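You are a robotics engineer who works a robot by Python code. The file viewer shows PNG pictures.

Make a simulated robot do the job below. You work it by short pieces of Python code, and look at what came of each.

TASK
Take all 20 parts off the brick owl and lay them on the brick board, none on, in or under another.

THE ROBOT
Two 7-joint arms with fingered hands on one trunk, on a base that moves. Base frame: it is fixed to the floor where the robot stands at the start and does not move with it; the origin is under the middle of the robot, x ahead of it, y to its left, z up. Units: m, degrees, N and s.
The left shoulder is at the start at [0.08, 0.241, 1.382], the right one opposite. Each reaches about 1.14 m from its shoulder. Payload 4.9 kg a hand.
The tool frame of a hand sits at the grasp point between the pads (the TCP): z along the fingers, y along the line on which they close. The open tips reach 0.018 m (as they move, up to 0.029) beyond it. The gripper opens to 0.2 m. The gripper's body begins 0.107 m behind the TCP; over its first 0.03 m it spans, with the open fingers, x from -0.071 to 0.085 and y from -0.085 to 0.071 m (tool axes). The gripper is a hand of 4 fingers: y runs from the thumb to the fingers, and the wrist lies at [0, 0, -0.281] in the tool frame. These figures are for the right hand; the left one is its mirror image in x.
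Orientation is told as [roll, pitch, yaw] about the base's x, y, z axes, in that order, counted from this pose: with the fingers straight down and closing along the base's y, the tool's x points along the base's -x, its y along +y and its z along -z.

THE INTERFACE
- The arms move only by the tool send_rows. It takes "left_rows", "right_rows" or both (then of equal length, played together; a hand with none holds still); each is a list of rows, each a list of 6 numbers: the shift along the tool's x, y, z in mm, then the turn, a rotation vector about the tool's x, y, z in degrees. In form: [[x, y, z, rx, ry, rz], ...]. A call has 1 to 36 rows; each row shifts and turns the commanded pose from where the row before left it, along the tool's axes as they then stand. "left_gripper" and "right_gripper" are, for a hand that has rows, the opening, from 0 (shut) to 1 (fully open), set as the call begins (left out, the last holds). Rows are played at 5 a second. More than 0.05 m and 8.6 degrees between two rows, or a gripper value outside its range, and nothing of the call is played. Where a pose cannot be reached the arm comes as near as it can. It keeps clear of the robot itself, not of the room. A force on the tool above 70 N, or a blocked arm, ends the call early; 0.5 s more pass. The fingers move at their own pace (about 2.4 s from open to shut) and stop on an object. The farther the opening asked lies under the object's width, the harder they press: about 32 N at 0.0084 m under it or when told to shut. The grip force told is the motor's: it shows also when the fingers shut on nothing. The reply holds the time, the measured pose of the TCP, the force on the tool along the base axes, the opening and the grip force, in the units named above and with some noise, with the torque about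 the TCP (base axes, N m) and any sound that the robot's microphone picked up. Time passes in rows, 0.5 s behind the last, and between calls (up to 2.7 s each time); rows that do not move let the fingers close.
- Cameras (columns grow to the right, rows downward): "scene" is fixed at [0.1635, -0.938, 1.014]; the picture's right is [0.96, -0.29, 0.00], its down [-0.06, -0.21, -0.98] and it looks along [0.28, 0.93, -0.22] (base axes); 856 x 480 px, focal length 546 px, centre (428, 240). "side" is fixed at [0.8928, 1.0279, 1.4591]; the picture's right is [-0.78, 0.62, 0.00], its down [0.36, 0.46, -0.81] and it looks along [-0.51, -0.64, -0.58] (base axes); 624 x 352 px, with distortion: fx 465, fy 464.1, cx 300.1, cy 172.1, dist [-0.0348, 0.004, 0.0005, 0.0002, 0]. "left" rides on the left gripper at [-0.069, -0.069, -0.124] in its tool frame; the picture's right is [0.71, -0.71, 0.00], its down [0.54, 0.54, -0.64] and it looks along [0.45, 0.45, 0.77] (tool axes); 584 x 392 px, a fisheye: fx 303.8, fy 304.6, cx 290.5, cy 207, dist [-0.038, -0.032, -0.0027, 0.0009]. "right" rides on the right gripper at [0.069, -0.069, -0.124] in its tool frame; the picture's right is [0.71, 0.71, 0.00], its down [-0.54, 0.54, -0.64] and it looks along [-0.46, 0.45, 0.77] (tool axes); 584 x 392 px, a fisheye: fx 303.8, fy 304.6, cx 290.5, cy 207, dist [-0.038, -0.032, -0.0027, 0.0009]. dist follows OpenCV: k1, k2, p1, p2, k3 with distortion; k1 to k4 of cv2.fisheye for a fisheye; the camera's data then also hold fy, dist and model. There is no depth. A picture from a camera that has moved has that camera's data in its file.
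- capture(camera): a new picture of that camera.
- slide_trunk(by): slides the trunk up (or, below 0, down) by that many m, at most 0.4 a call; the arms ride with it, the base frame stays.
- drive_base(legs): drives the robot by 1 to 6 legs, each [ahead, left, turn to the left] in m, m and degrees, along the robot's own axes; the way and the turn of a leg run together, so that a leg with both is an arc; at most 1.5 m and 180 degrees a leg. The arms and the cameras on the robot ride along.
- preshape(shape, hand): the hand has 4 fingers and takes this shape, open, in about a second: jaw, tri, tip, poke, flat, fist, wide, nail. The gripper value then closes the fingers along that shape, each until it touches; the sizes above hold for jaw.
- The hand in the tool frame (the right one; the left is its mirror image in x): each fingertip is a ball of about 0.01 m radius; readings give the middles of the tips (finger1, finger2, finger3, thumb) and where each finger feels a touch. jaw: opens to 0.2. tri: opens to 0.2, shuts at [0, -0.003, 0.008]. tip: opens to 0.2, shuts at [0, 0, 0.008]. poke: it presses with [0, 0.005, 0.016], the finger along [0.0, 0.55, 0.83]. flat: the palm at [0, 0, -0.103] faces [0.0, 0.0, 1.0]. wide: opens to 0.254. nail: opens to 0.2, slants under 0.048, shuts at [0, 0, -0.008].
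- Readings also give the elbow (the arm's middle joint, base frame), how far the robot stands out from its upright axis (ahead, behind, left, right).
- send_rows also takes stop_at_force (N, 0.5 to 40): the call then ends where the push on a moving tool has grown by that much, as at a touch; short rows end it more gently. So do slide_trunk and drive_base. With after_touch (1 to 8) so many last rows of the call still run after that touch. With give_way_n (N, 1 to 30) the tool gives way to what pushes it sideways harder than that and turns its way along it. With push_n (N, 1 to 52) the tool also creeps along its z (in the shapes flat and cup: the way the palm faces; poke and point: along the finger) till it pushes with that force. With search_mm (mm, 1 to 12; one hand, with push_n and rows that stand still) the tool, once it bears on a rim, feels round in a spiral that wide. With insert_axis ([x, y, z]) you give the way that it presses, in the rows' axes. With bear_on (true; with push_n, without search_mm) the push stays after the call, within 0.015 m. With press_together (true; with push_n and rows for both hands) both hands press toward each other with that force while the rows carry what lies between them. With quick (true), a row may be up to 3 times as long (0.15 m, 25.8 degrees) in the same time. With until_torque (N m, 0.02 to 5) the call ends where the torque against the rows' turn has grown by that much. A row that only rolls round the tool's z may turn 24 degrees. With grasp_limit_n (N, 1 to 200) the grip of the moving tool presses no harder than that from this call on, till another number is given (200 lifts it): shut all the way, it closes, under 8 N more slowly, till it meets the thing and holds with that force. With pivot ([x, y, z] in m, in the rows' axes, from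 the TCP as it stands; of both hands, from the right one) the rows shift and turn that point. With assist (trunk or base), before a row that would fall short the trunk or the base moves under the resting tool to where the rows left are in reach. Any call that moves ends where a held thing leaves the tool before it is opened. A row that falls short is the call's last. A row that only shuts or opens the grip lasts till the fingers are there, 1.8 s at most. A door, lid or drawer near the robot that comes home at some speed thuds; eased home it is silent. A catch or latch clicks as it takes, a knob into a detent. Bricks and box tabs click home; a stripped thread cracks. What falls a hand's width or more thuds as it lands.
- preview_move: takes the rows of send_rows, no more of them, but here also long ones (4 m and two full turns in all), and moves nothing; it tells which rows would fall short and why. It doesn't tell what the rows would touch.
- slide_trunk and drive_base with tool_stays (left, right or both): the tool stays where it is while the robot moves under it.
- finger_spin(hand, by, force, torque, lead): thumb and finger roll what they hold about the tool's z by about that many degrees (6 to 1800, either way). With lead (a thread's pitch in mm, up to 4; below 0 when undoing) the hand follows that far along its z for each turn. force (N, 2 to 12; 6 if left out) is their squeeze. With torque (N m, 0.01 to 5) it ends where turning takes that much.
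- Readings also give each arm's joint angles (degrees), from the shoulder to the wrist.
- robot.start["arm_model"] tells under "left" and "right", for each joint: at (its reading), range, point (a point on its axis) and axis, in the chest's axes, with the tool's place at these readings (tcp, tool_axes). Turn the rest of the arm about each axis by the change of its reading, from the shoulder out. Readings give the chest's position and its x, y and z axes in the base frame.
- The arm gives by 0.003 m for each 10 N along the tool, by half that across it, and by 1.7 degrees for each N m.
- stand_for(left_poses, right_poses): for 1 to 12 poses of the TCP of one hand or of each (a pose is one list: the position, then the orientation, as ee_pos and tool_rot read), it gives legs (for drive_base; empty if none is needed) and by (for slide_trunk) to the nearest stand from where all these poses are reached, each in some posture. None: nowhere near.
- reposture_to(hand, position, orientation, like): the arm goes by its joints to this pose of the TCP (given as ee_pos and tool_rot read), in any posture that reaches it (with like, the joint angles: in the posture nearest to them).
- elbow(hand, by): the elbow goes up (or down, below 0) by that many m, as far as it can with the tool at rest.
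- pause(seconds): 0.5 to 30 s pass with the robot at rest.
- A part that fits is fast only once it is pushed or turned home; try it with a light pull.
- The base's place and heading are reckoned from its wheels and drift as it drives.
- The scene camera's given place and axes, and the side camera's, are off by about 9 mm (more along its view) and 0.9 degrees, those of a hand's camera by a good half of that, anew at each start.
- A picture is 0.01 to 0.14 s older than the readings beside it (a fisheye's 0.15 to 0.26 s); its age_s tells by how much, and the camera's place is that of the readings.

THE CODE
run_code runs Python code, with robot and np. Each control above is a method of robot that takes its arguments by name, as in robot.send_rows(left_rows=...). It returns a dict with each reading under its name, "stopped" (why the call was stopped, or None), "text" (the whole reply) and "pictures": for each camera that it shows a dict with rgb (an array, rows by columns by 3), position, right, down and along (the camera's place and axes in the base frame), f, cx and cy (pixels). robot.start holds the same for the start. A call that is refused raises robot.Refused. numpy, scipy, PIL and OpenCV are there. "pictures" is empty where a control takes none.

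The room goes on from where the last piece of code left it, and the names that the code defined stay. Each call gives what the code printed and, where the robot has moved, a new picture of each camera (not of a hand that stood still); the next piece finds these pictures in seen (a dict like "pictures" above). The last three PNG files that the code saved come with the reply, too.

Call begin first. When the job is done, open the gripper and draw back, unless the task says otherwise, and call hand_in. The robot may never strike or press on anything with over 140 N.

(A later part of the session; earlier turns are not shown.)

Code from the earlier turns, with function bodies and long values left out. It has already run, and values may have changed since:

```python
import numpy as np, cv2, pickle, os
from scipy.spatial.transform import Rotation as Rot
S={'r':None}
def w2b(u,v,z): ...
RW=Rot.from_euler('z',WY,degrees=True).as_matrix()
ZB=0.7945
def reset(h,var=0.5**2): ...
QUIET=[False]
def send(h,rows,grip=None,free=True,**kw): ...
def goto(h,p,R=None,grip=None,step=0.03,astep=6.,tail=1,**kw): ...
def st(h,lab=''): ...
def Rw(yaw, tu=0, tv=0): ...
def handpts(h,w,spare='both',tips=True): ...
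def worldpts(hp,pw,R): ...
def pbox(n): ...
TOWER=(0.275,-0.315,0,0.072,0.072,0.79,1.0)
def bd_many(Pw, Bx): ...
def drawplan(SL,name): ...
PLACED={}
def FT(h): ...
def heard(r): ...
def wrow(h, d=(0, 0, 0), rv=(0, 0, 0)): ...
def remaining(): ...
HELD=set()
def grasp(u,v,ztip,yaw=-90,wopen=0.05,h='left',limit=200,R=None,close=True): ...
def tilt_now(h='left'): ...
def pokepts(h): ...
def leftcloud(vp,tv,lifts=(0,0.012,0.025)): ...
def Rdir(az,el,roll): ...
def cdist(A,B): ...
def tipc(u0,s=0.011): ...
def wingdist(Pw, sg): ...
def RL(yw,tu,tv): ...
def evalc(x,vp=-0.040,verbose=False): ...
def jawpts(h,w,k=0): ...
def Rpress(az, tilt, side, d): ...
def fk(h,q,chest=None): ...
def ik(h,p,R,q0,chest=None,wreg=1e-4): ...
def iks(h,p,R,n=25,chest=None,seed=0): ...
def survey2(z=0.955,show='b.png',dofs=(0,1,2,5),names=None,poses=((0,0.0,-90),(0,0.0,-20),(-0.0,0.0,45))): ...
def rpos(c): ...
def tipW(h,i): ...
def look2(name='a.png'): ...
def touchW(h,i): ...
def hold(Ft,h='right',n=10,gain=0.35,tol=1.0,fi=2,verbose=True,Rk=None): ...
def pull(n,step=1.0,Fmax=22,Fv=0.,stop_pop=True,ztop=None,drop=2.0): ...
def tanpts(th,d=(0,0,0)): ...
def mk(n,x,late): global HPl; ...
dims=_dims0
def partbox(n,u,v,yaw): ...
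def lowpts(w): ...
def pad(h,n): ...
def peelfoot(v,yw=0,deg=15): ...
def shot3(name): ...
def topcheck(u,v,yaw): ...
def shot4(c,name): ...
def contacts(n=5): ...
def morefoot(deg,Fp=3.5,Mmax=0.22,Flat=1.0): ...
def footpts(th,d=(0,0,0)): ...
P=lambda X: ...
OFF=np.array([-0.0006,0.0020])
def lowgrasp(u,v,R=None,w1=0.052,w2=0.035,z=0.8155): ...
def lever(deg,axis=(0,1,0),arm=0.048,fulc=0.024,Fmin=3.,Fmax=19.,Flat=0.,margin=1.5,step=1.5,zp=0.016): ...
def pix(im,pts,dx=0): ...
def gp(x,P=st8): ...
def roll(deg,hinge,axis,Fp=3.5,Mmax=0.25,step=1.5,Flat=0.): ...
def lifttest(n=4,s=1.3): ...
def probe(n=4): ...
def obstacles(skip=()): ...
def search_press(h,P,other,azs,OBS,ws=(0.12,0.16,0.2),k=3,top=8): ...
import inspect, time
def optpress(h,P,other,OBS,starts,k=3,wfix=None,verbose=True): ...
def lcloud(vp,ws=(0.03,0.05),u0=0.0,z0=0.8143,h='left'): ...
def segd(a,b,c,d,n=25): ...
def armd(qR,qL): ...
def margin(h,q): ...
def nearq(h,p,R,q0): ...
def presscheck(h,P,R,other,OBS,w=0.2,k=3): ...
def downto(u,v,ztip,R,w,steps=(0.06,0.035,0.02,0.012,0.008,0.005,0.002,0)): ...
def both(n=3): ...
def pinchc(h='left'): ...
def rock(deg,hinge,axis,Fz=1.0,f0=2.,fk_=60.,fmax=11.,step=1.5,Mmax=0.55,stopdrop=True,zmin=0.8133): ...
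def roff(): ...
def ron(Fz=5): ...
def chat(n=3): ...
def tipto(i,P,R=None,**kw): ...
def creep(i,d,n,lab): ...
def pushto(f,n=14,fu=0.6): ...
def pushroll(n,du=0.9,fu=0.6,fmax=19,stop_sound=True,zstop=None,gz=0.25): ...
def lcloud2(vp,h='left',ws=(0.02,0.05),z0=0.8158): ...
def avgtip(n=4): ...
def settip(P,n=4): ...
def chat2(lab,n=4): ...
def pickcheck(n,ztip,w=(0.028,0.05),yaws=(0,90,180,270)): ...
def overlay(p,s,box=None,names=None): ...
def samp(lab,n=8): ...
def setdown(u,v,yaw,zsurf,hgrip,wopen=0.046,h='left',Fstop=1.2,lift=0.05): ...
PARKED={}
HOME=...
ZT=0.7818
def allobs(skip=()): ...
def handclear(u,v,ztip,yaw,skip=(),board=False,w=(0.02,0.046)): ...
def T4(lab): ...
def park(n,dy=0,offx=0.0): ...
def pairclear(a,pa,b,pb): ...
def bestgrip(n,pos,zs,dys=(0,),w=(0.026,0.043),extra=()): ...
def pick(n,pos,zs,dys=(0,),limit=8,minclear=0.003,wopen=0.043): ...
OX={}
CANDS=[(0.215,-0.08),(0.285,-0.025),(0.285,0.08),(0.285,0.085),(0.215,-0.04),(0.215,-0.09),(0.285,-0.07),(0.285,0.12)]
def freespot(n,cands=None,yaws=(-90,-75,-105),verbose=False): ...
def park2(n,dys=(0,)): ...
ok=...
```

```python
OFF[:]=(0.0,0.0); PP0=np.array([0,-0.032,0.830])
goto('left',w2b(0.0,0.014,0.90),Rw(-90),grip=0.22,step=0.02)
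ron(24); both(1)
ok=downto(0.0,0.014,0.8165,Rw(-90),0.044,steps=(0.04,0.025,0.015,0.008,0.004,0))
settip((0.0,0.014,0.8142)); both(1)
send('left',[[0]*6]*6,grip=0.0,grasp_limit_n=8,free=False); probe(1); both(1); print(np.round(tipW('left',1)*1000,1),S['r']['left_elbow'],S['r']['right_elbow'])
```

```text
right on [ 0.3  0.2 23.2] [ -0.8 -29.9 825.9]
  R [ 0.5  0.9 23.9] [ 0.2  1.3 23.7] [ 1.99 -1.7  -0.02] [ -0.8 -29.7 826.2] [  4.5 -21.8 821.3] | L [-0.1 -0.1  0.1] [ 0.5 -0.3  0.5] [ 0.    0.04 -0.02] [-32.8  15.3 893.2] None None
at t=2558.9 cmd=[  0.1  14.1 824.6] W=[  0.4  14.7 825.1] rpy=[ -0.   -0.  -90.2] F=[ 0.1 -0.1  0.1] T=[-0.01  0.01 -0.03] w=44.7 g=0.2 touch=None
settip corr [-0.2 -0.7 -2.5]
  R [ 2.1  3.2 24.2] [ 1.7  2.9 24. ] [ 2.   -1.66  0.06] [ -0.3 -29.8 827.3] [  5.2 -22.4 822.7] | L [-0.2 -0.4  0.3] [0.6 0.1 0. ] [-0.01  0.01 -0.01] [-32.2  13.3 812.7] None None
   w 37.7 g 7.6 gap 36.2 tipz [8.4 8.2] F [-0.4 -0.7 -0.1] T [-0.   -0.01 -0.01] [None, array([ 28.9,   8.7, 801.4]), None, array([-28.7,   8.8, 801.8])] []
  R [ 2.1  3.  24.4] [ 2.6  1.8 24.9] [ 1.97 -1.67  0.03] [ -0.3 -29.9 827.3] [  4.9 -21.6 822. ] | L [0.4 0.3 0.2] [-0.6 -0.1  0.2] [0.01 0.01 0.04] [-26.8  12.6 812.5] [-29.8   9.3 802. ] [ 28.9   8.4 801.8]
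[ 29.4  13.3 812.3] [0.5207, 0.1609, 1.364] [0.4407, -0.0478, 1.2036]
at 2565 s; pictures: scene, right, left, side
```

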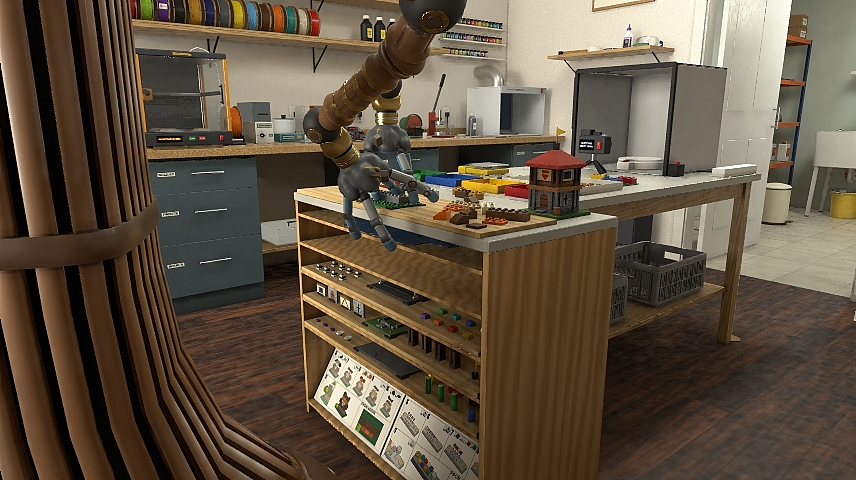

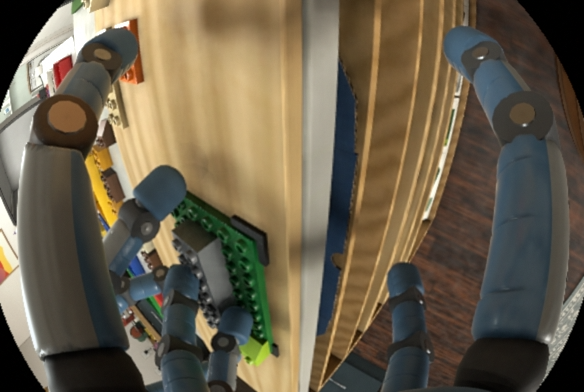

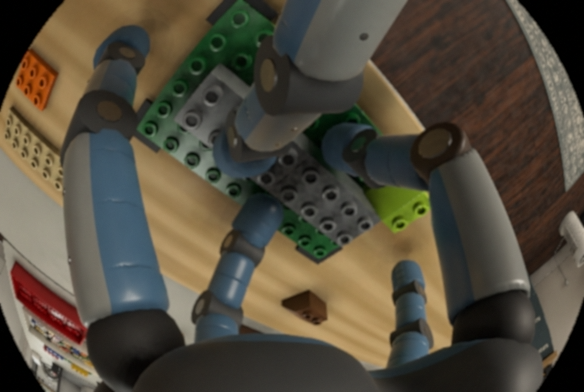

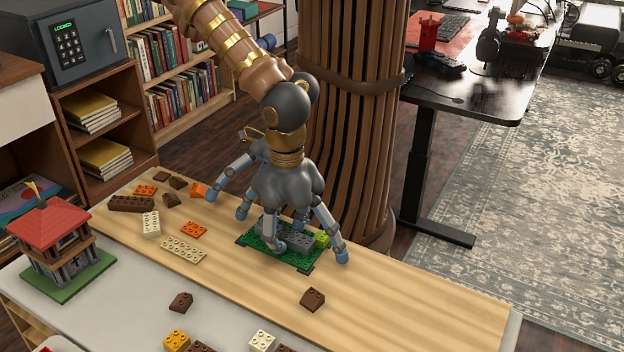

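```python
send('left',[[0]*6]*2,grip=0.21,free=False); send('left',[wrow('left',(0,1.0,1.4))]+[[0]*6]*2,free=False)
send('left',[[0]*6]*6,grip=0.0,grasp_limit_n=8,free=False); probe(1); both(1); print(np.round(tipW('left',1)*1000,1))
if S['r']['left_grip_width']<0.032:
    send('left',[[0]*6]*3,grip=0.0,grasp_limit_n=200,free=False); probe(2); both(1)
```

```text
w 27.7 g 8.2 gap 25.8 tipz [7.9 8.4] F [-0.2 -0.8 -0.3] T [-0.01  0.01 -0.01] [None, array([ 15. ,  15.1, 813.6]), None, array([-16.9,  14. , 814. ])] []
  R [ 1.8  2.1 24.3] [ 1.6  1.8 24.1] [ 2.02 -1.66 -0.01] [ -0.4 -30.  827.3] [  4.4 -22.9 823.2] | L [-0.7  0.   0.2] [-1.5  0.8 -0.7] [-0.01  0.01  0.02] [-24.4  14.7 813.4] [-17.5  14.5 813.9] [ 15.1  15.  813.9]
[ 21.4  15.4 813.8]
   w 28.2 g 32.5 gap 23.7 tipz [7.  7.1] F [-1.7  0.3  1. ] T [0.03 0.06 0.  ] [None, array([ 14.5,  14.8, 813.9]), None, array([-18. ,  14.1, 814.2])] []
   w 28.2 g 32.3 gap 23.7 tipz [7.  7.1] F [-2.   0.2  0.1] T [0.   0.   0.01] [None, array([ 15.6,  14.4, 813.8]), None, array([-17.1,  15.1, 813.7])] []
  R [ 2.3  2.5 24.4] [ 1.5  2.5 24.3] [ 2.   -1.7   0.05] [ -0.4 -30.  827.3] [  5.  -21.9 822.8] | L [-2.4 -0.9 -0. ] [-2.9  0.   0.3] [0.01 0.01 0.03] [-22.8  14.7 814. ] [-17.4  13.9 813.9] [ 15.1  14.4 814. ]
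at 2572 s; pictures: scene, left, side
```

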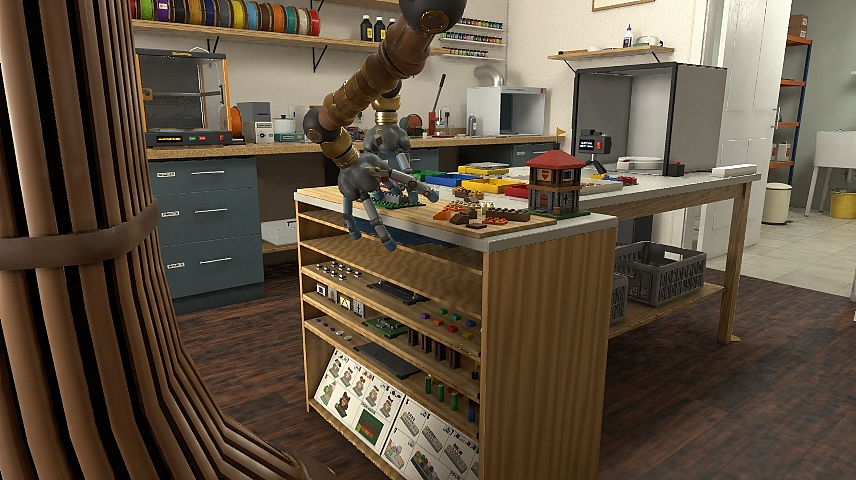

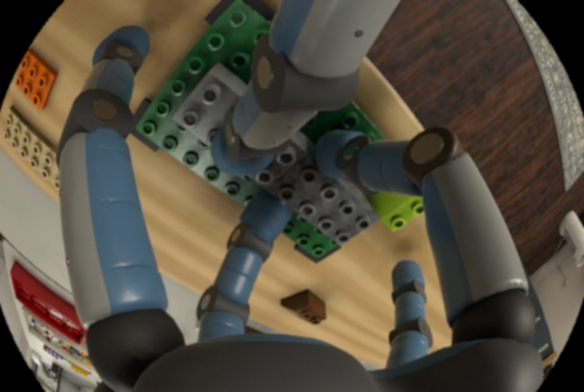

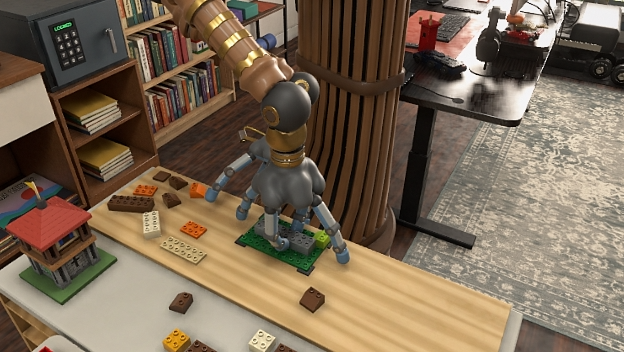

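```python
hold((0,0,28.5),verbose=False); both(1); ZS=0.7988
pull(10,step=1.0,Fmax=15.5,stop_pop=False,ztop=ZS+0.0215,drop=2.5)
print(np.round(tipW('right',2)*1000,1))
shot4((0,0.02,0.81),'j2.png')
```

```text
R [ 0.3 -0.8 28.2] [-0.3 -2.3 26.6] [ 2.44 -1.95 -0.1 ] [ -0.2 -32.1 825. ] [  5.8 -23.5 820.9] | L [-1.4  0.5  0.4] [-0.3  0.2  1.1] [ 0.03  0.03 -0.03] [-22.7  14.7 814.1] [-16.4  14.3 814.3] [ 15.5  14.5 813.5]
  pull [-2.1 -0.2 -3.2] R [-0.  -1.3 27.4] w 28.1 tips [ 20.8   7.  -22.9   7.1] z>seam 17.6 [ 14.7  14.2 813.7] [-17.   13.1 814.5]  
  pull [ 0.3 -0.2 -6.9] R [-0.1 -1.3 28.5] w 28.1 tips [ 20.8   7.  -22.9   7.1] z>seam 17.5 [ 14.8  15.1 814.7] [-16.5  14.  814.9]  
  pull [ 0.9 -1.6 -7.5] R [-0.1 -0.9 28.1] w 28.1 tips [ 20.8   7.  -22.9   7.1] z>seam 18.3 [ 14.1  15.  815.9] [-17.5  14.2 816. ] heard: pop 
  pull [ 0.4  0.4 -9.5] R [ 0.1 -0.9 28.5] w 28.1 tips [ 20.8   7.  -22.9   7.1] z>seam 18.7 [ 13.7  14.3 816.9] [-18.   14.8 816.4]  
  pull [ 1.4  0.5 -9.9] R [-0.2 -0.4 28.4] w 28.2 tips [ 20.8   7.  -22.9   7.1] z>seam 19.6 [ 15.1  14.7 816.7] [-15.9  14.5 816.6]  
  pull [ 0.8  0.7 -9.7] R [ 0.1 -0.  28.1] w 28.2 tips [ 20.8   7.  -22.9   7.1] z>seam 20.7 [ 15.4  13.9 816.7] [-14.9  15.2 817.6]  
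  pull [-2.   2.3 -5. ] R [ 1.  -0.4 27.8] w 28.4 tips [ 20.9   7.3 -22.9   7.1] z>seam 23.0 [ 15.7  18.1 821.3] [-16.3  17.3 821.4]  
[ -0.5 -32.4 825.2]
at 2583 s; pictures: scene, left, side, j2.png
```

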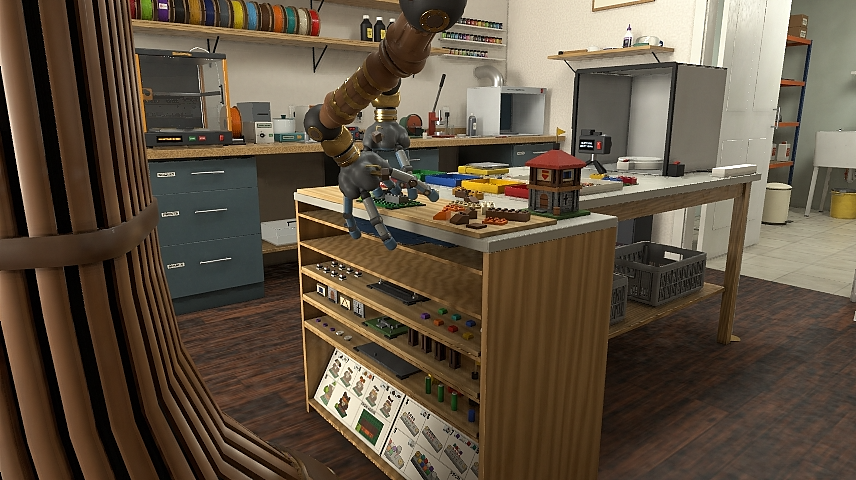

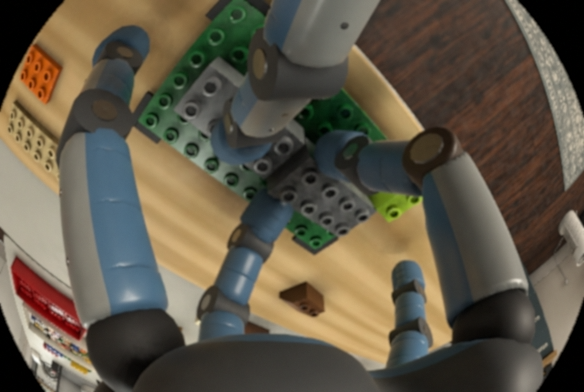

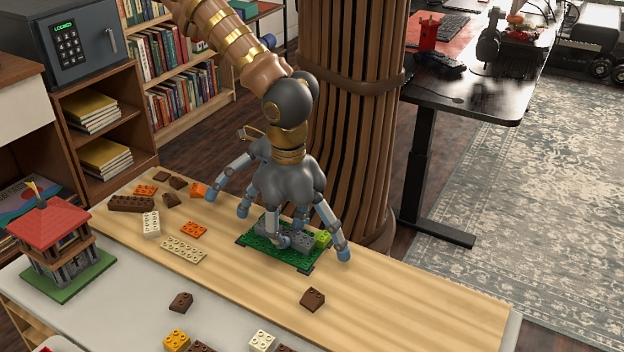

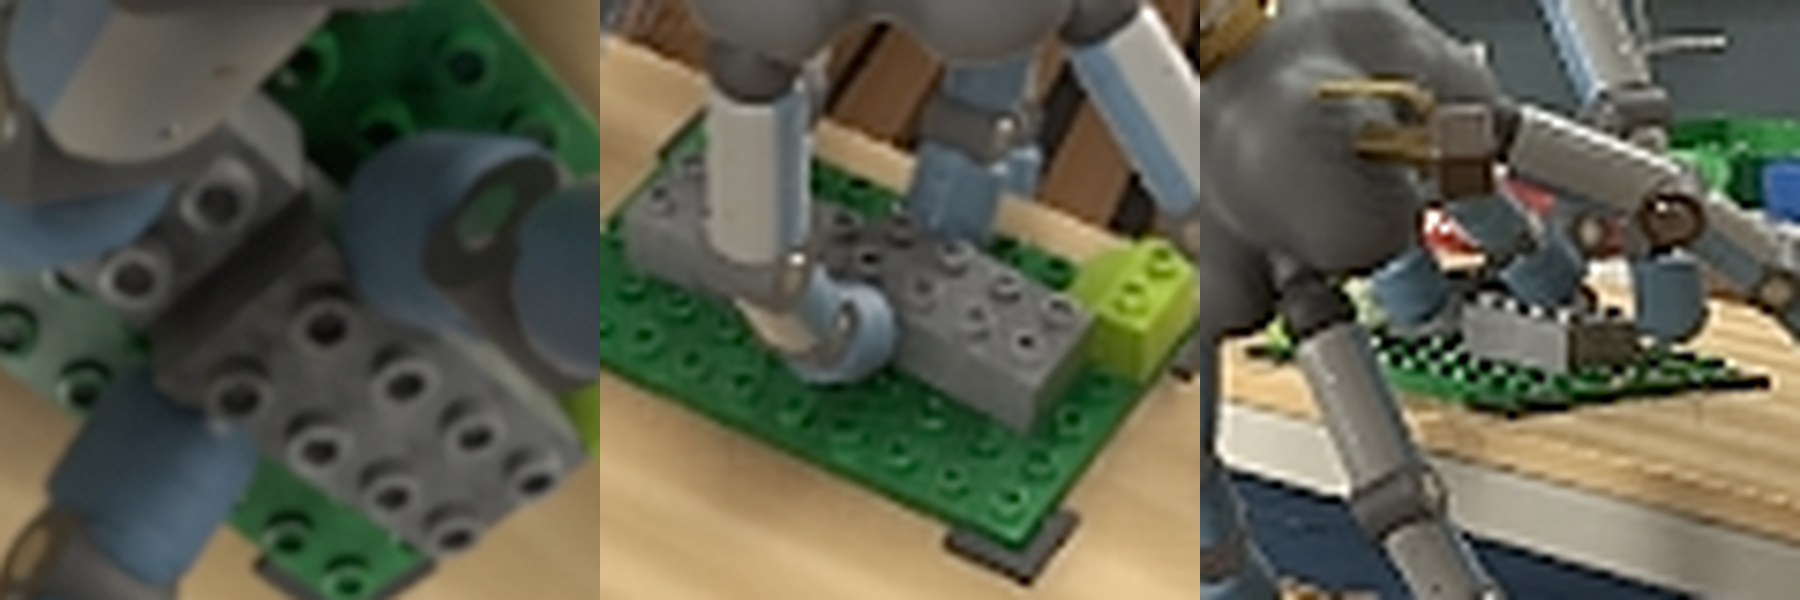

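```python
QUIET[0]=True
for i in range(5):
    F=FT('left')[0]
    if F[2]>-0.8: break
    send('left',[wrow('left',(float(np.clip(F[0]*0.1,-.4,.4)),float(np.clip(F[1]*0.1,-.4,.4)),-0.6))]+[[0]*6]*2,free=False)
print(np.round(FT('left')[0],1),np.round(pinchc()*1000,1))
send('left',[[0]*6]*3,grip=0.21,free=False); print(heard(S['r']))
a=avgtip(2); print(np.round(a*1000,1))
d=(np.array([-0.0008,0.0395,0.8146])-a)*1000
r=send('left',[wrow('left',(d[0]/6,d[1]/6,0))]*6+[wrow('left',(0,0,d[2]/4))]*4+[[0]*6],free=False,stop_at_force=3); print(r['stopped']); QUIET[0]=False
both(1); send('left',[[0]*6]*6,grip=0.0,grasp_limit_n=8,free=False); probe(1)
shot4((0,0.03,0.81),'j3.png')
```

```text
[-0.3  1.1 -1.1] [ -1.6  16.  820.3]
[]
[ -0.3  16.  819.2]
None
  R [ 0.4  0.8 29.4] [ 0.   0.  28.4] [ 2.53 -2.   -0.03] [ -0.4 -32.7 825.2] [  5.2 -23.9 821.1] | L [0.1 0.6 0.2] [-0.4  0.1 -0.1] [-0.    0.02  0.  ] [-31.   39.2 815.4] None None
   w 27.6 g 7.7 gap 25.5 tipz [9.  7.6] F [0.3 0.1 0. ] T [0.01 0.02 0.02] [None, array([ 16. ,  38.4, 814.9]), None, array([-15.6,  39.1, 815. ])] []
at 2596 s; pictures: scene, left, side, j3.png
```

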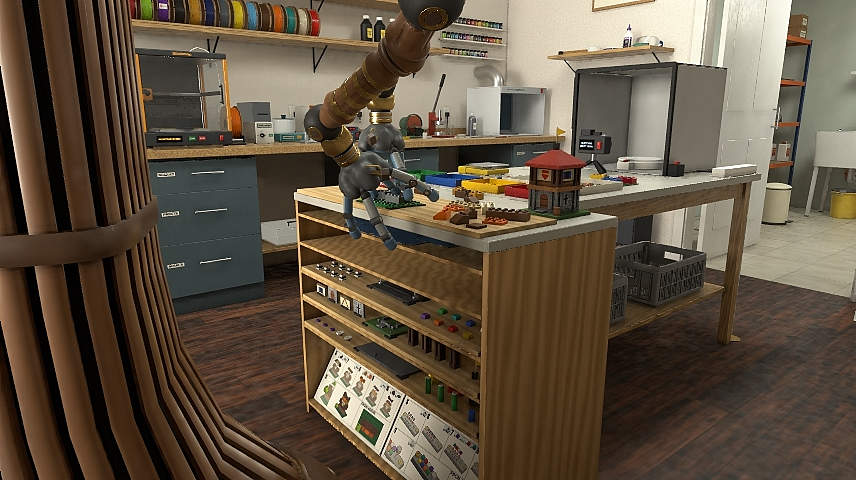

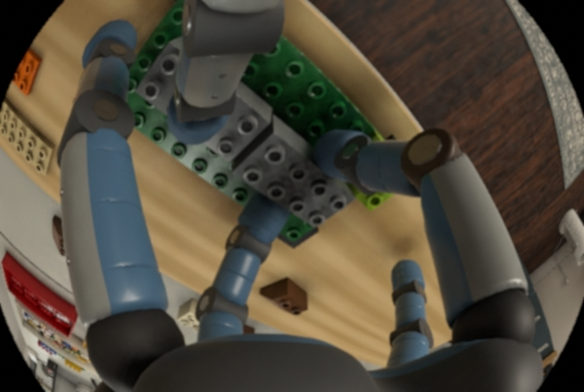

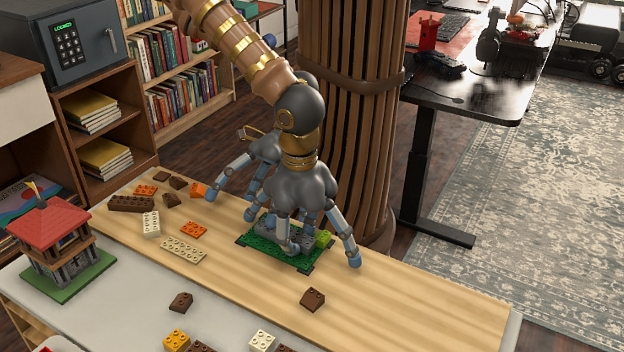

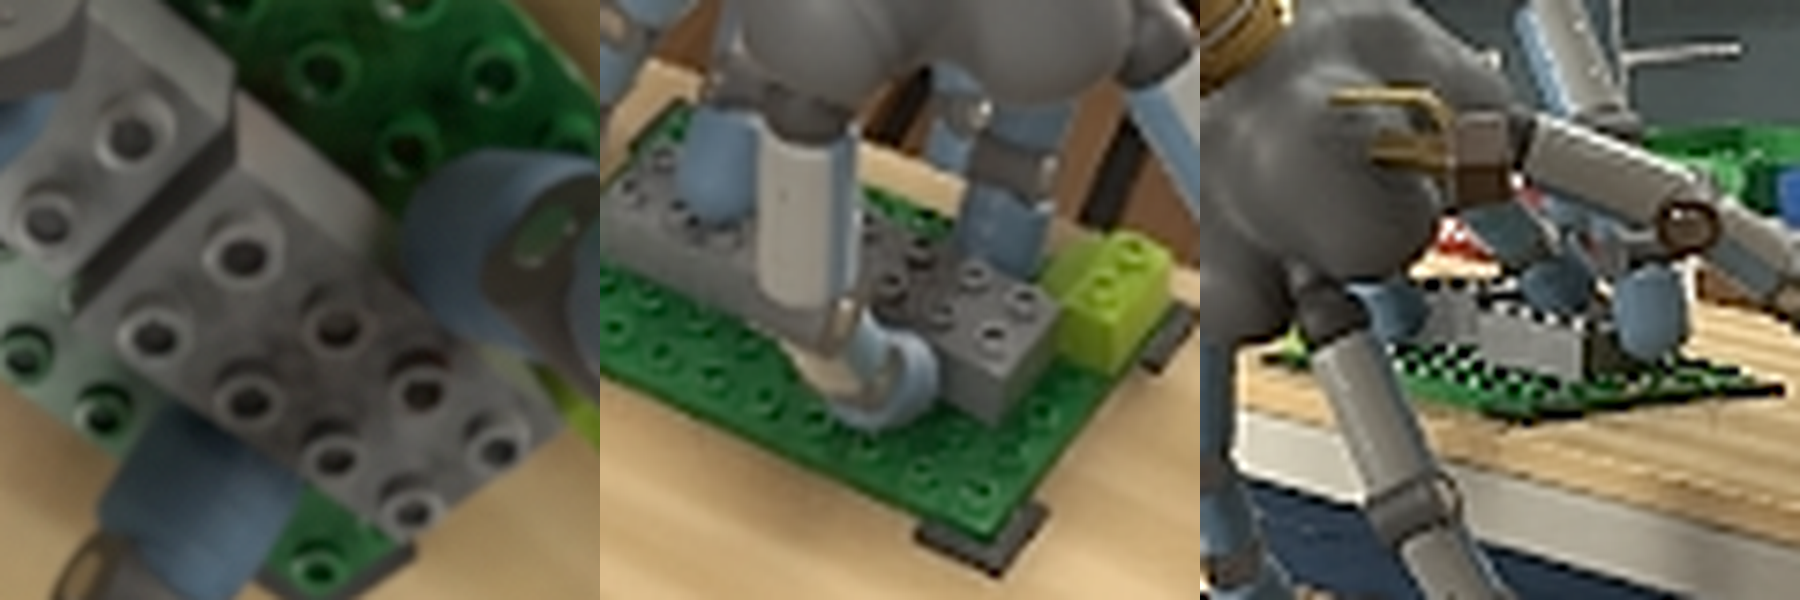

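```python
send('left',[[0]*6]*3,grip=0.0,grasp_limit_n=28,free=False); probe(1)
pull(12,step=1.0,Fmax=11,stop_pop=False,ztop=ZS+0.028,drop=3.5)
both(1)
shot4((0,0.03,0.815),'j4.png')
```

```text
w 27.5 g 28.2 gap 23.3 tipz [7.4 7.1] F [-0.7  0.1 -0.9] T [ 0.03 -0.    0.01] [None, array([ 14.8,  39.8, 813.1]), None, array([-17.1,  39.8, 814. ])] []
  pull [ 1.2  1.1 -1.2] R [ 0.  -0.2 29. ] w 27.5 tips [ 23.    8.  -21.6   7.1] z>seam 17.1 [ 16.1  39.5 814.9] [-15.7  39.6 815.5]  
  pull [ 0.7  1.8 -1.5] R [ 0.  -0.7 28.2] w 27.5 tips [ 23.    8.  -21.6   7.1] z>seam 18.0 [ 15.5  39.4 814.9] [-15.2  38.6 815.4]  
  pull [ 0.4  2.7 -3.2] R [-0.2 -0.3 28.4] w 27.5 tips [ 23.1   8.  -21.6   7.1] z>seam 18.5 [ 15.6  39.5 815.9] [-15.4  39.1 816.5]  
  pull [ 0.4  2.9 -3.3] R [ 0.2 -0.2 29.3] w 27.5 tips [ 22.3   7.9 -21.6   7.1] z>seam 19.6 [ 15.6  40.  817.2] [-15.5  39.8 817.7]  
  pull [-0.2  0.4 -0.8] R [ 0.6  0.7 28.4] w 27.5 tips [ 22.    8.  -21.6   7.1] z>seam 21.2 [ 16.1  39.8 818.2] [-14.3  39.6 818.3]  
  pull [-0.2  0.7  0. ] R [ 0.3  0.9 28.9] w 27.5 tips [ 22.    8.  -21.6   7.1] z>seam 22.5 [ 15.4  40.4 820.1] [-16.   40.4 820.7]  
  pull [0.1 0.1 0.2] R [ 0.3  0.1 29. ] w 27.5 tips [ 22.    8.  -21.6   7.1] z>seam 23.6 [ 15.3  40.8 820.7] [-15.9  40.3 822.5]  
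  pull [-0.2 -0.  -0. ] R [ 0.5  0.3 28.5] w 27.5 tips [ 22.    8.  -21.6   7.1] z>seam 24.5 [ 16.   40.3 821.1] [-15.6  40.6 822.7]  
  pull [-0.2 -0.2 -0.4] R [ 0.7  0.4 28.7] w 27.5 tips [ 22.    8.  -21.6   7.1] z>seam 25.4 [ 15.7  39.8 823.3] [-15.4  39.8 823.1]  
  pull [-0.2 -0.2  0.3] R [ 0.2  0.9 28.6] w 27.5 tips [ 22.    8.  -21.6   7.1] z>seam 26.6 [ 14.5  39.9 825.7] [-16.9  39.6 826.9]  
  R [ 0.2  0.5 28.8] [ 0.2  0.7 29.2] [ 2.53 -2.05  0.  ] [ -0.7 -32.5 825.2] [  4.8 -24.3 821.1] | L [0. 0. 0.] [-0.  -0.3  0.1] [0.02 0.   0.02] [-23.   39.6 826.4] [-16.3  40.  826.2] [ 14.8  39.5 824.9]
at 2606 s; pictures: scene, left, side, j4.png
```

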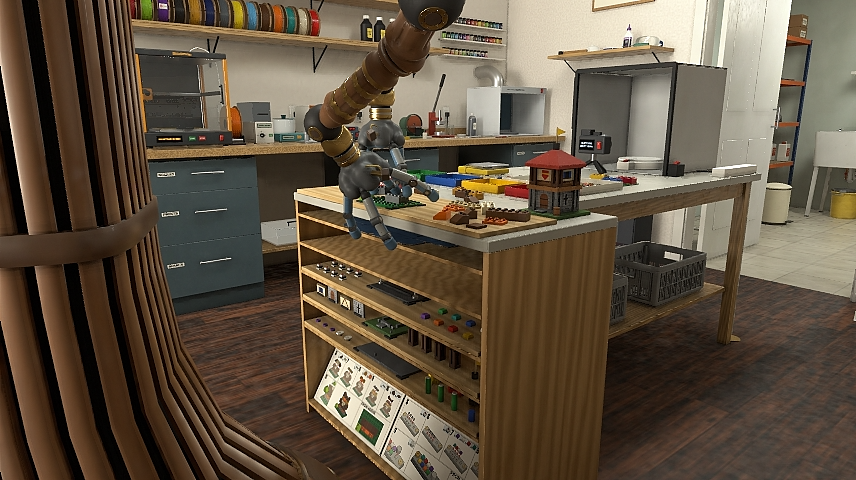

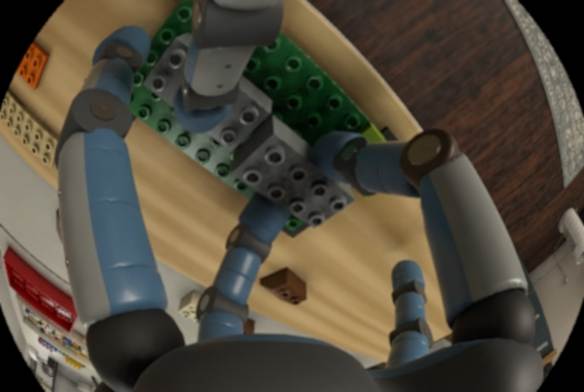

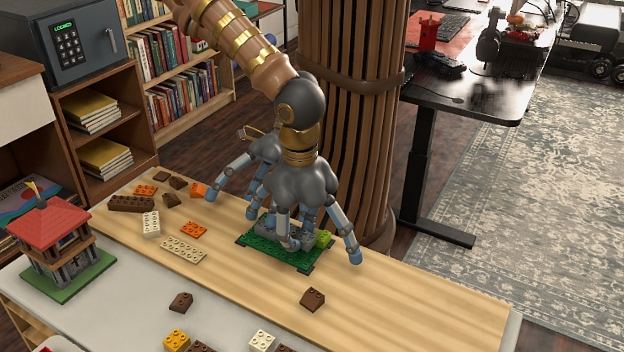

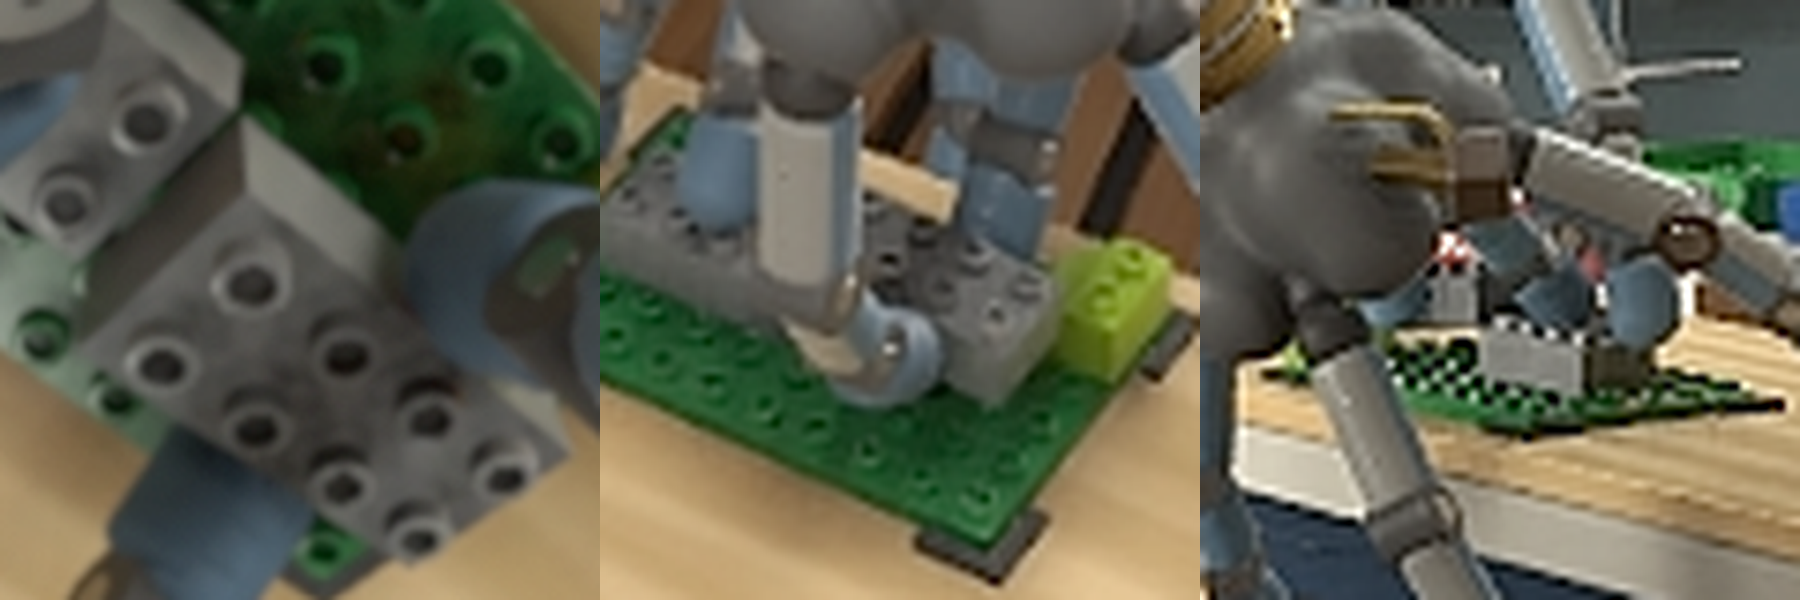

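```python
send('left',[wrow('left',(0.3,0.5,4))]*4+[[0]*6]*3,grip=0.0,grasp_limit_n=12,free=False); send('left',[wrow('left',(2,5,10))]*5,free=False); st('left'); HELD.add('greyL')
roff(); reset('left')
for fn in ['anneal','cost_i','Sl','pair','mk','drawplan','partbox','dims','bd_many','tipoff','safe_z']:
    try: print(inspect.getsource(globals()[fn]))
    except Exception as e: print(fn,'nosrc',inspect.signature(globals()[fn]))
print({n:np.round(dims(n),4) for n in ['greyL','lime','dark','earL','br3L']})
```

```text
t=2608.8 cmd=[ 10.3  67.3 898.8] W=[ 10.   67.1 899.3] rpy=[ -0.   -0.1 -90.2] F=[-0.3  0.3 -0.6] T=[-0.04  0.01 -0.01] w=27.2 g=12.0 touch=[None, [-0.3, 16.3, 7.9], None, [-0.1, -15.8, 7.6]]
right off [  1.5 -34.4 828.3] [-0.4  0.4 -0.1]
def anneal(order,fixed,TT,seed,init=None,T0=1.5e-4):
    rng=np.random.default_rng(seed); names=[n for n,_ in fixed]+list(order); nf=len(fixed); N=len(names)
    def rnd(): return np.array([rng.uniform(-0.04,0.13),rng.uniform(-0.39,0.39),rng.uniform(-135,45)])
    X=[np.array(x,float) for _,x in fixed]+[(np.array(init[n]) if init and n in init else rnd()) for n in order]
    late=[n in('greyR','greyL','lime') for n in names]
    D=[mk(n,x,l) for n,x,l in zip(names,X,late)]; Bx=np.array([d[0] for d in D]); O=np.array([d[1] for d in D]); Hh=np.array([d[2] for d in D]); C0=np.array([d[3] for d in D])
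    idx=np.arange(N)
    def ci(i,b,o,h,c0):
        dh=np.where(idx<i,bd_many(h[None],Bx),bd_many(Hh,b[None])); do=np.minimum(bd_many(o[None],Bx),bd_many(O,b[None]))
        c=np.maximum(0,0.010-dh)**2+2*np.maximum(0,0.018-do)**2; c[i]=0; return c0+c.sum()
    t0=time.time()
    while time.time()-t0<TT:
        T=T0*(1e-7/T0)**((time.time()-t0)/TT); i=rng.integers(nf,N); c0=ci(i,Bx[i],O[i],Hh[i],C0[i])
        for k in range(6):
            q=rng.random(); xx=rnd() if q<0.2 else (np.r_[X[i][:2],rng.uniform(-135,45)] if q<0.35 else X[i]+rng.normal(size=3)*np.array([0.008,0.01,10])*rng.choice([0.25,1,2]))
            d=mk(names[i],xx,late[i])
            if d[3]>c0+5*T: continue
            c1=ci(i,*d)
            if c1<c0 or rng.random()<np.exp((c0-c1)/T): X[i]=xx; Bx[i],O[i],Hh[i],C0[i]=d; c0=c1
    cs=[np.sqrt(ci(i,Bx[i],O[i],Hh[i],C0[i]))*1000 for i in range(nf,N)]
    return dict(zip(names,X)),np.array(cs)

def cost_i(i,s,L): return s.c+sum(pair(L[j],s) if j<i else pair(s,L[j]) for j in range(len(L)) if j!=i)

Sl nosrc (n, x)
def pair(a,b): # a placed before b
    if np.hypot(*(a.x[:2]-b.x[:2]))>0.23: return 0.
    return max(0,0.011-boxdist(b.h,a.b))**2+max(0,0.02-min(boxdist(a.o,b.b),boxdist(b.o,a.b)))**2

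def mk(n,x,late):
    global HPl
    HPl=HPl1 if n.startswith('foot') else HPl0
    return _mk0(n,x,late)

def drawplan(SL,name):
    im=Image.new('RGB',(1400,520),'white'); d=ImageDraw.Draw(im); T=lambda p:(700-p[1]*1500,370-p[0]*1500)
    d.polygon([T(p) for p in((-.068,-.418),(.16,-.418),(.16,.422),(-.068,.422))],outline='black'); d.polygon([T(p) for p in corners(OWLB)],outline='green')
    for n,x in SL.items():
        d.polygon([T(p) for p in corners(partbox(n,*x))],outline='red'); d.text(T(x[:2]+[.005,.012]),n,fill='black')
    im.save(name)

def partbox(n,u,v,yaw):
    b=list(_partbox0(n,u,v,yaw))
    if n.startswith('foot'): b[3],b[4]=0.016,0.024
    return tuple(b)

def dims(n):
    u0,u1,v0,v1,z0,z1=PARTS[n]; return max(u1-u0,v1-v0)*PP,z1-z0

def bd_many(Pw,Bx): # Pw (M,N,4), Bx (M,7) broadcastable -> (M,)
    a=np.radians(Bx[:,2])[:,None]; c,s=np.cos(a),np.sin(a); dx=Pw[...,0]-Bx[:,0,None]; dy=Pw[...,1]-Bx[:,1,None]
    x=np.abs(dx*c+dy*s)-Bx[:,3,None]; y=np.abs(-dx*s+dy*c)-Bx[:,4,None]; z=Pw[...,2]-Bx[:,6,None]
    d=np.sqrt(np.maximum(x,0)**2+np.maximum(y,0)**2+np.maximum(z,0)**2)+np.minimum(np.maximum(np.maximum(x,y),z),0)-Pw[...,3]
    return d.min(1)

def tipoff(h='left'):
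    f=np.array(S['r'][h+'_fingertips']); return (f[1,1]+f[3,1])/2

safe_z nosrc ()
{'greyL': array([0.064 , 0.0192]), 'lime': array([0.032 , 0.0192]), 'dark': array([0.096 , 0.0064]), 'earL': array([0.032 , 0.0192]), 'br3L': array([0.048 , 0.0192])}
at 2620 s; pictures: scene, right, left, side
```

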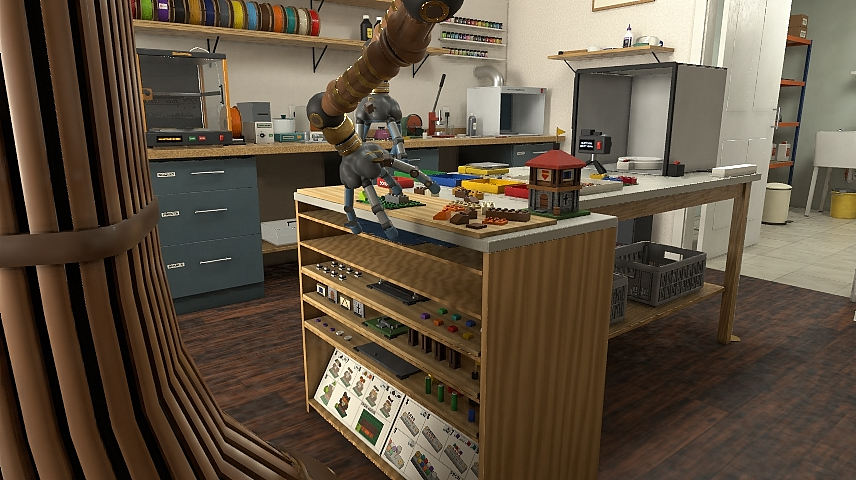

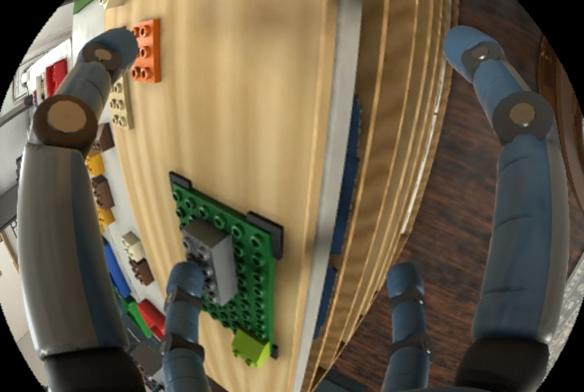

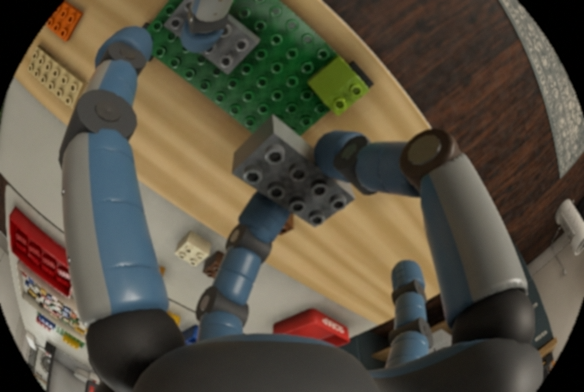

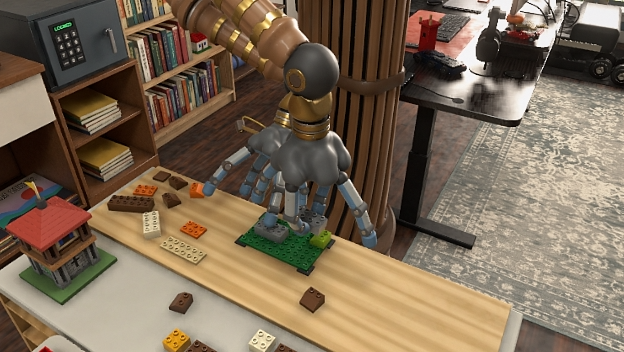

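```python
send('right',[wrow('right',(0,0,3))]*6); reset('right'); print(np.round(tipW('right',2)*1000,1))
HP0=np.vstack([handpts('left',ww) for ww in (0.024,0.046)]); HP0=HP0[HP0[:,2]>-0.06][::2]
def halfdims(n): return partbox(n,0,0,0)[3:5]
def outl(n,x):
    a,b=halfdims(n); c,s_=np.cos(np.radians(x[2])),np.sin(np.radians(x[2])); L=[(i*a,j*b) for i in np.linspace(-1,1,7) for j in (-1,1)]+[(i*a,0) for i in (-1,1)]
    L+=[L[-1]]*0
    return np.array([[x[0]+c*p-s_*q,x[1]+s_*p+c*q,ZB+0.002,0] for p,q in L])
def parkbox(k):
    b=list(partbox(k,*PARKED[k])); b[5]+=ZT-ZB; b[6]+=ZT-ZB; return tuple(b)
PLATE=(0,0,0,.056,.088,ZB,0.8035); TRAY2=(0.238,0.335,0,0.06,0.062,0.78,0.83)
def plan(order,TT,seed,init=None,vmin={}):
    rng=np.random.default_rng(seed); N=len(order); FX=np.array([partbox(k,*PLACED[k]) for k in PLACED]+[PLATE]); rem=[k for k in remaining()]
    ST=[np.vstack([FX,[TOWER,TRAY2]]+[[parkbox(k)] for k in PARKED if k in order[i+1:]]+[[pbox(k)] for k in rem if k in order[i+1:]]) for i in range(N)]
    def mk2(i,x):
        n=order[i]; o=outl(n,x); h=worldpts(HP0,np.array([x[0],x[1],ZB+0.0195]),Rw(x[2]))
        edge=min(o[:,0].min()+0.068,0.160-o[:,0].max(),o[:,1].min()+0.418,0.422-o[:,1].max()); dh=bd_many(h[None],ST[i]).min(); do=bd_many(o[None],FX).min()
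        c=3*max(0,0.018-edge)**2+max(0,0.010-dh)**2+2*max(0,0.024-do)**2+max(0,vmin.get(n,-1)-x[1])**2+(max(0,x[2]-50)**2+max(0,-135-x[2])**2)*1e-6
        return np.array(partbox(n,*x)),o,h,c,(edge,dh,do)
    rnd=lambda:np.array([rng.uniform(-0.04,0.13),rng.uniform(-0.22,0.39),rng.uniform(-135,45)])
    X=[np.array(init[n],float) if init and n in init else rnd() for n in order]; D=[mk2(i,X[i]) for i in range(N)]
    Bx=np.array([d[0] for d in D]); O=np.array([d[1] for d in D]); H=np.array([d[2] for d in D]); C=np.array([d[3] for d in D]); idx=np.arange(N)
    def parts(i,b,o,h):
        dh=np.where(idx<i,bd_many(h[None],Bx),bd_many(H,b[None])); do=np.minimum(bd_many(o[None],Bx),bd_many(O,b[None])); dh[i]=1; do[i]=1; return dh,do
    def ci(i,b,o,h,c): dh,do=parts(i,b,o,h); return c+(np.maximum(0,0.010-dh)**2+2*np.maximum(0,0.024-do)**2).sum()
    t0=time.time(); T0=1e-4 if init is None else 3e-6
    while time.time()-t0<TT:
        T=T0*(5e-8/T0)**((time.time()-t0)/TT); i=rng.integers(N); c0=ci(i,Bx[i],O[i],H[i],C[i])
        for k in range(6):
            q=rng.random(); xx=rnd() if q<0.2 else (np.r_[X[i][:2],rng.uniform(-135,45)] if q<0.35 else X[i]+rng.normal(size=3)*np.array([0.008,0.01,10])*rng.choice([0.25,1,2]))
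            d=mk2(i,xx)
            if d[3]>c0+5*T: continue
            c1=ci(i,*d[:4])
            if c1<c0 or rng.random()<np.exp((c0-c1)/T): X[i]=xx; Bx[i],O[i],H[i],C[i]=d[:4]; c0=c1
    tot=0; rows=[]
    for i in range(N):
        d=mk2(i,X[i]); dh,do=parts(i,*d[:3]); tot+=ci(i,*d[:4]); rows.append((order[i],np.round(X[i],3).tolist(),'edge %.0f hand %.0f gap %.0f'%(d[4][0]*1e3,min(d[4][1],dh[:i].min() if i else 1)*1e3,min(d[4][2],do.min())*1e3)))
    return tot,dict(zip(order,X)),rows
ORDER=['greyL','greyR','lime','dark','earL','yelR','yelL','br3L','cr2','br3R']
best=None
for seed in range(3):
    r_=plan(ORDER,12,seed,vmin={'greyL':0.25,'greyR':0.2}); print(seed,np.sqrt(r_[0])*1000)
    if best is None or r_[0]<best[0]: best=r_
for r_ in best[2]: print(r_)
SLOT2=best[1]; drawplan({**PLACED,**SLOT2},'k1.png')
```

```text
[  2.  -33.8 849.4]
0 4.930754042600155
1 2.1409324348576697
2 0.2425051252341486
('greyL', [0.107, 0.365, -63.343], 'edge 21 hand 10 gap 24')
('greyR', [-0.013, 0.209, 33.308], 'edge 20 hand 29 gap 27')
('lime', [0.004, -0.142, 40.134], 'edge 49 hand 10 gap 26')
('dark', [0.113, -0.017, -106.776], 'edge 18 hand 10 gap 28')
('earL', [0.066, 0.251, -19.379], 'edge 73 hand 17 gap 26')
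('yelR', [-0.026, 0.358, -116.256], 'edge 20 hand 37 gap 28')
('yelL', [0.107, 0.197, -75.334], 'edge 33 hand 14 gap 26')
('br3L', [0.052, 0.324, 39.267], 'edge 70 hand 12 gap 24')
('cr2', [0.027, 0.155, -44.83], 'edge 72 hand 17 gap 32')
('br3R', [-0.026, 0.284, -111.158], 'edge 18 hand 18 gap 27')
at 2621 s; pictures: scene, right, side, k1.png
```

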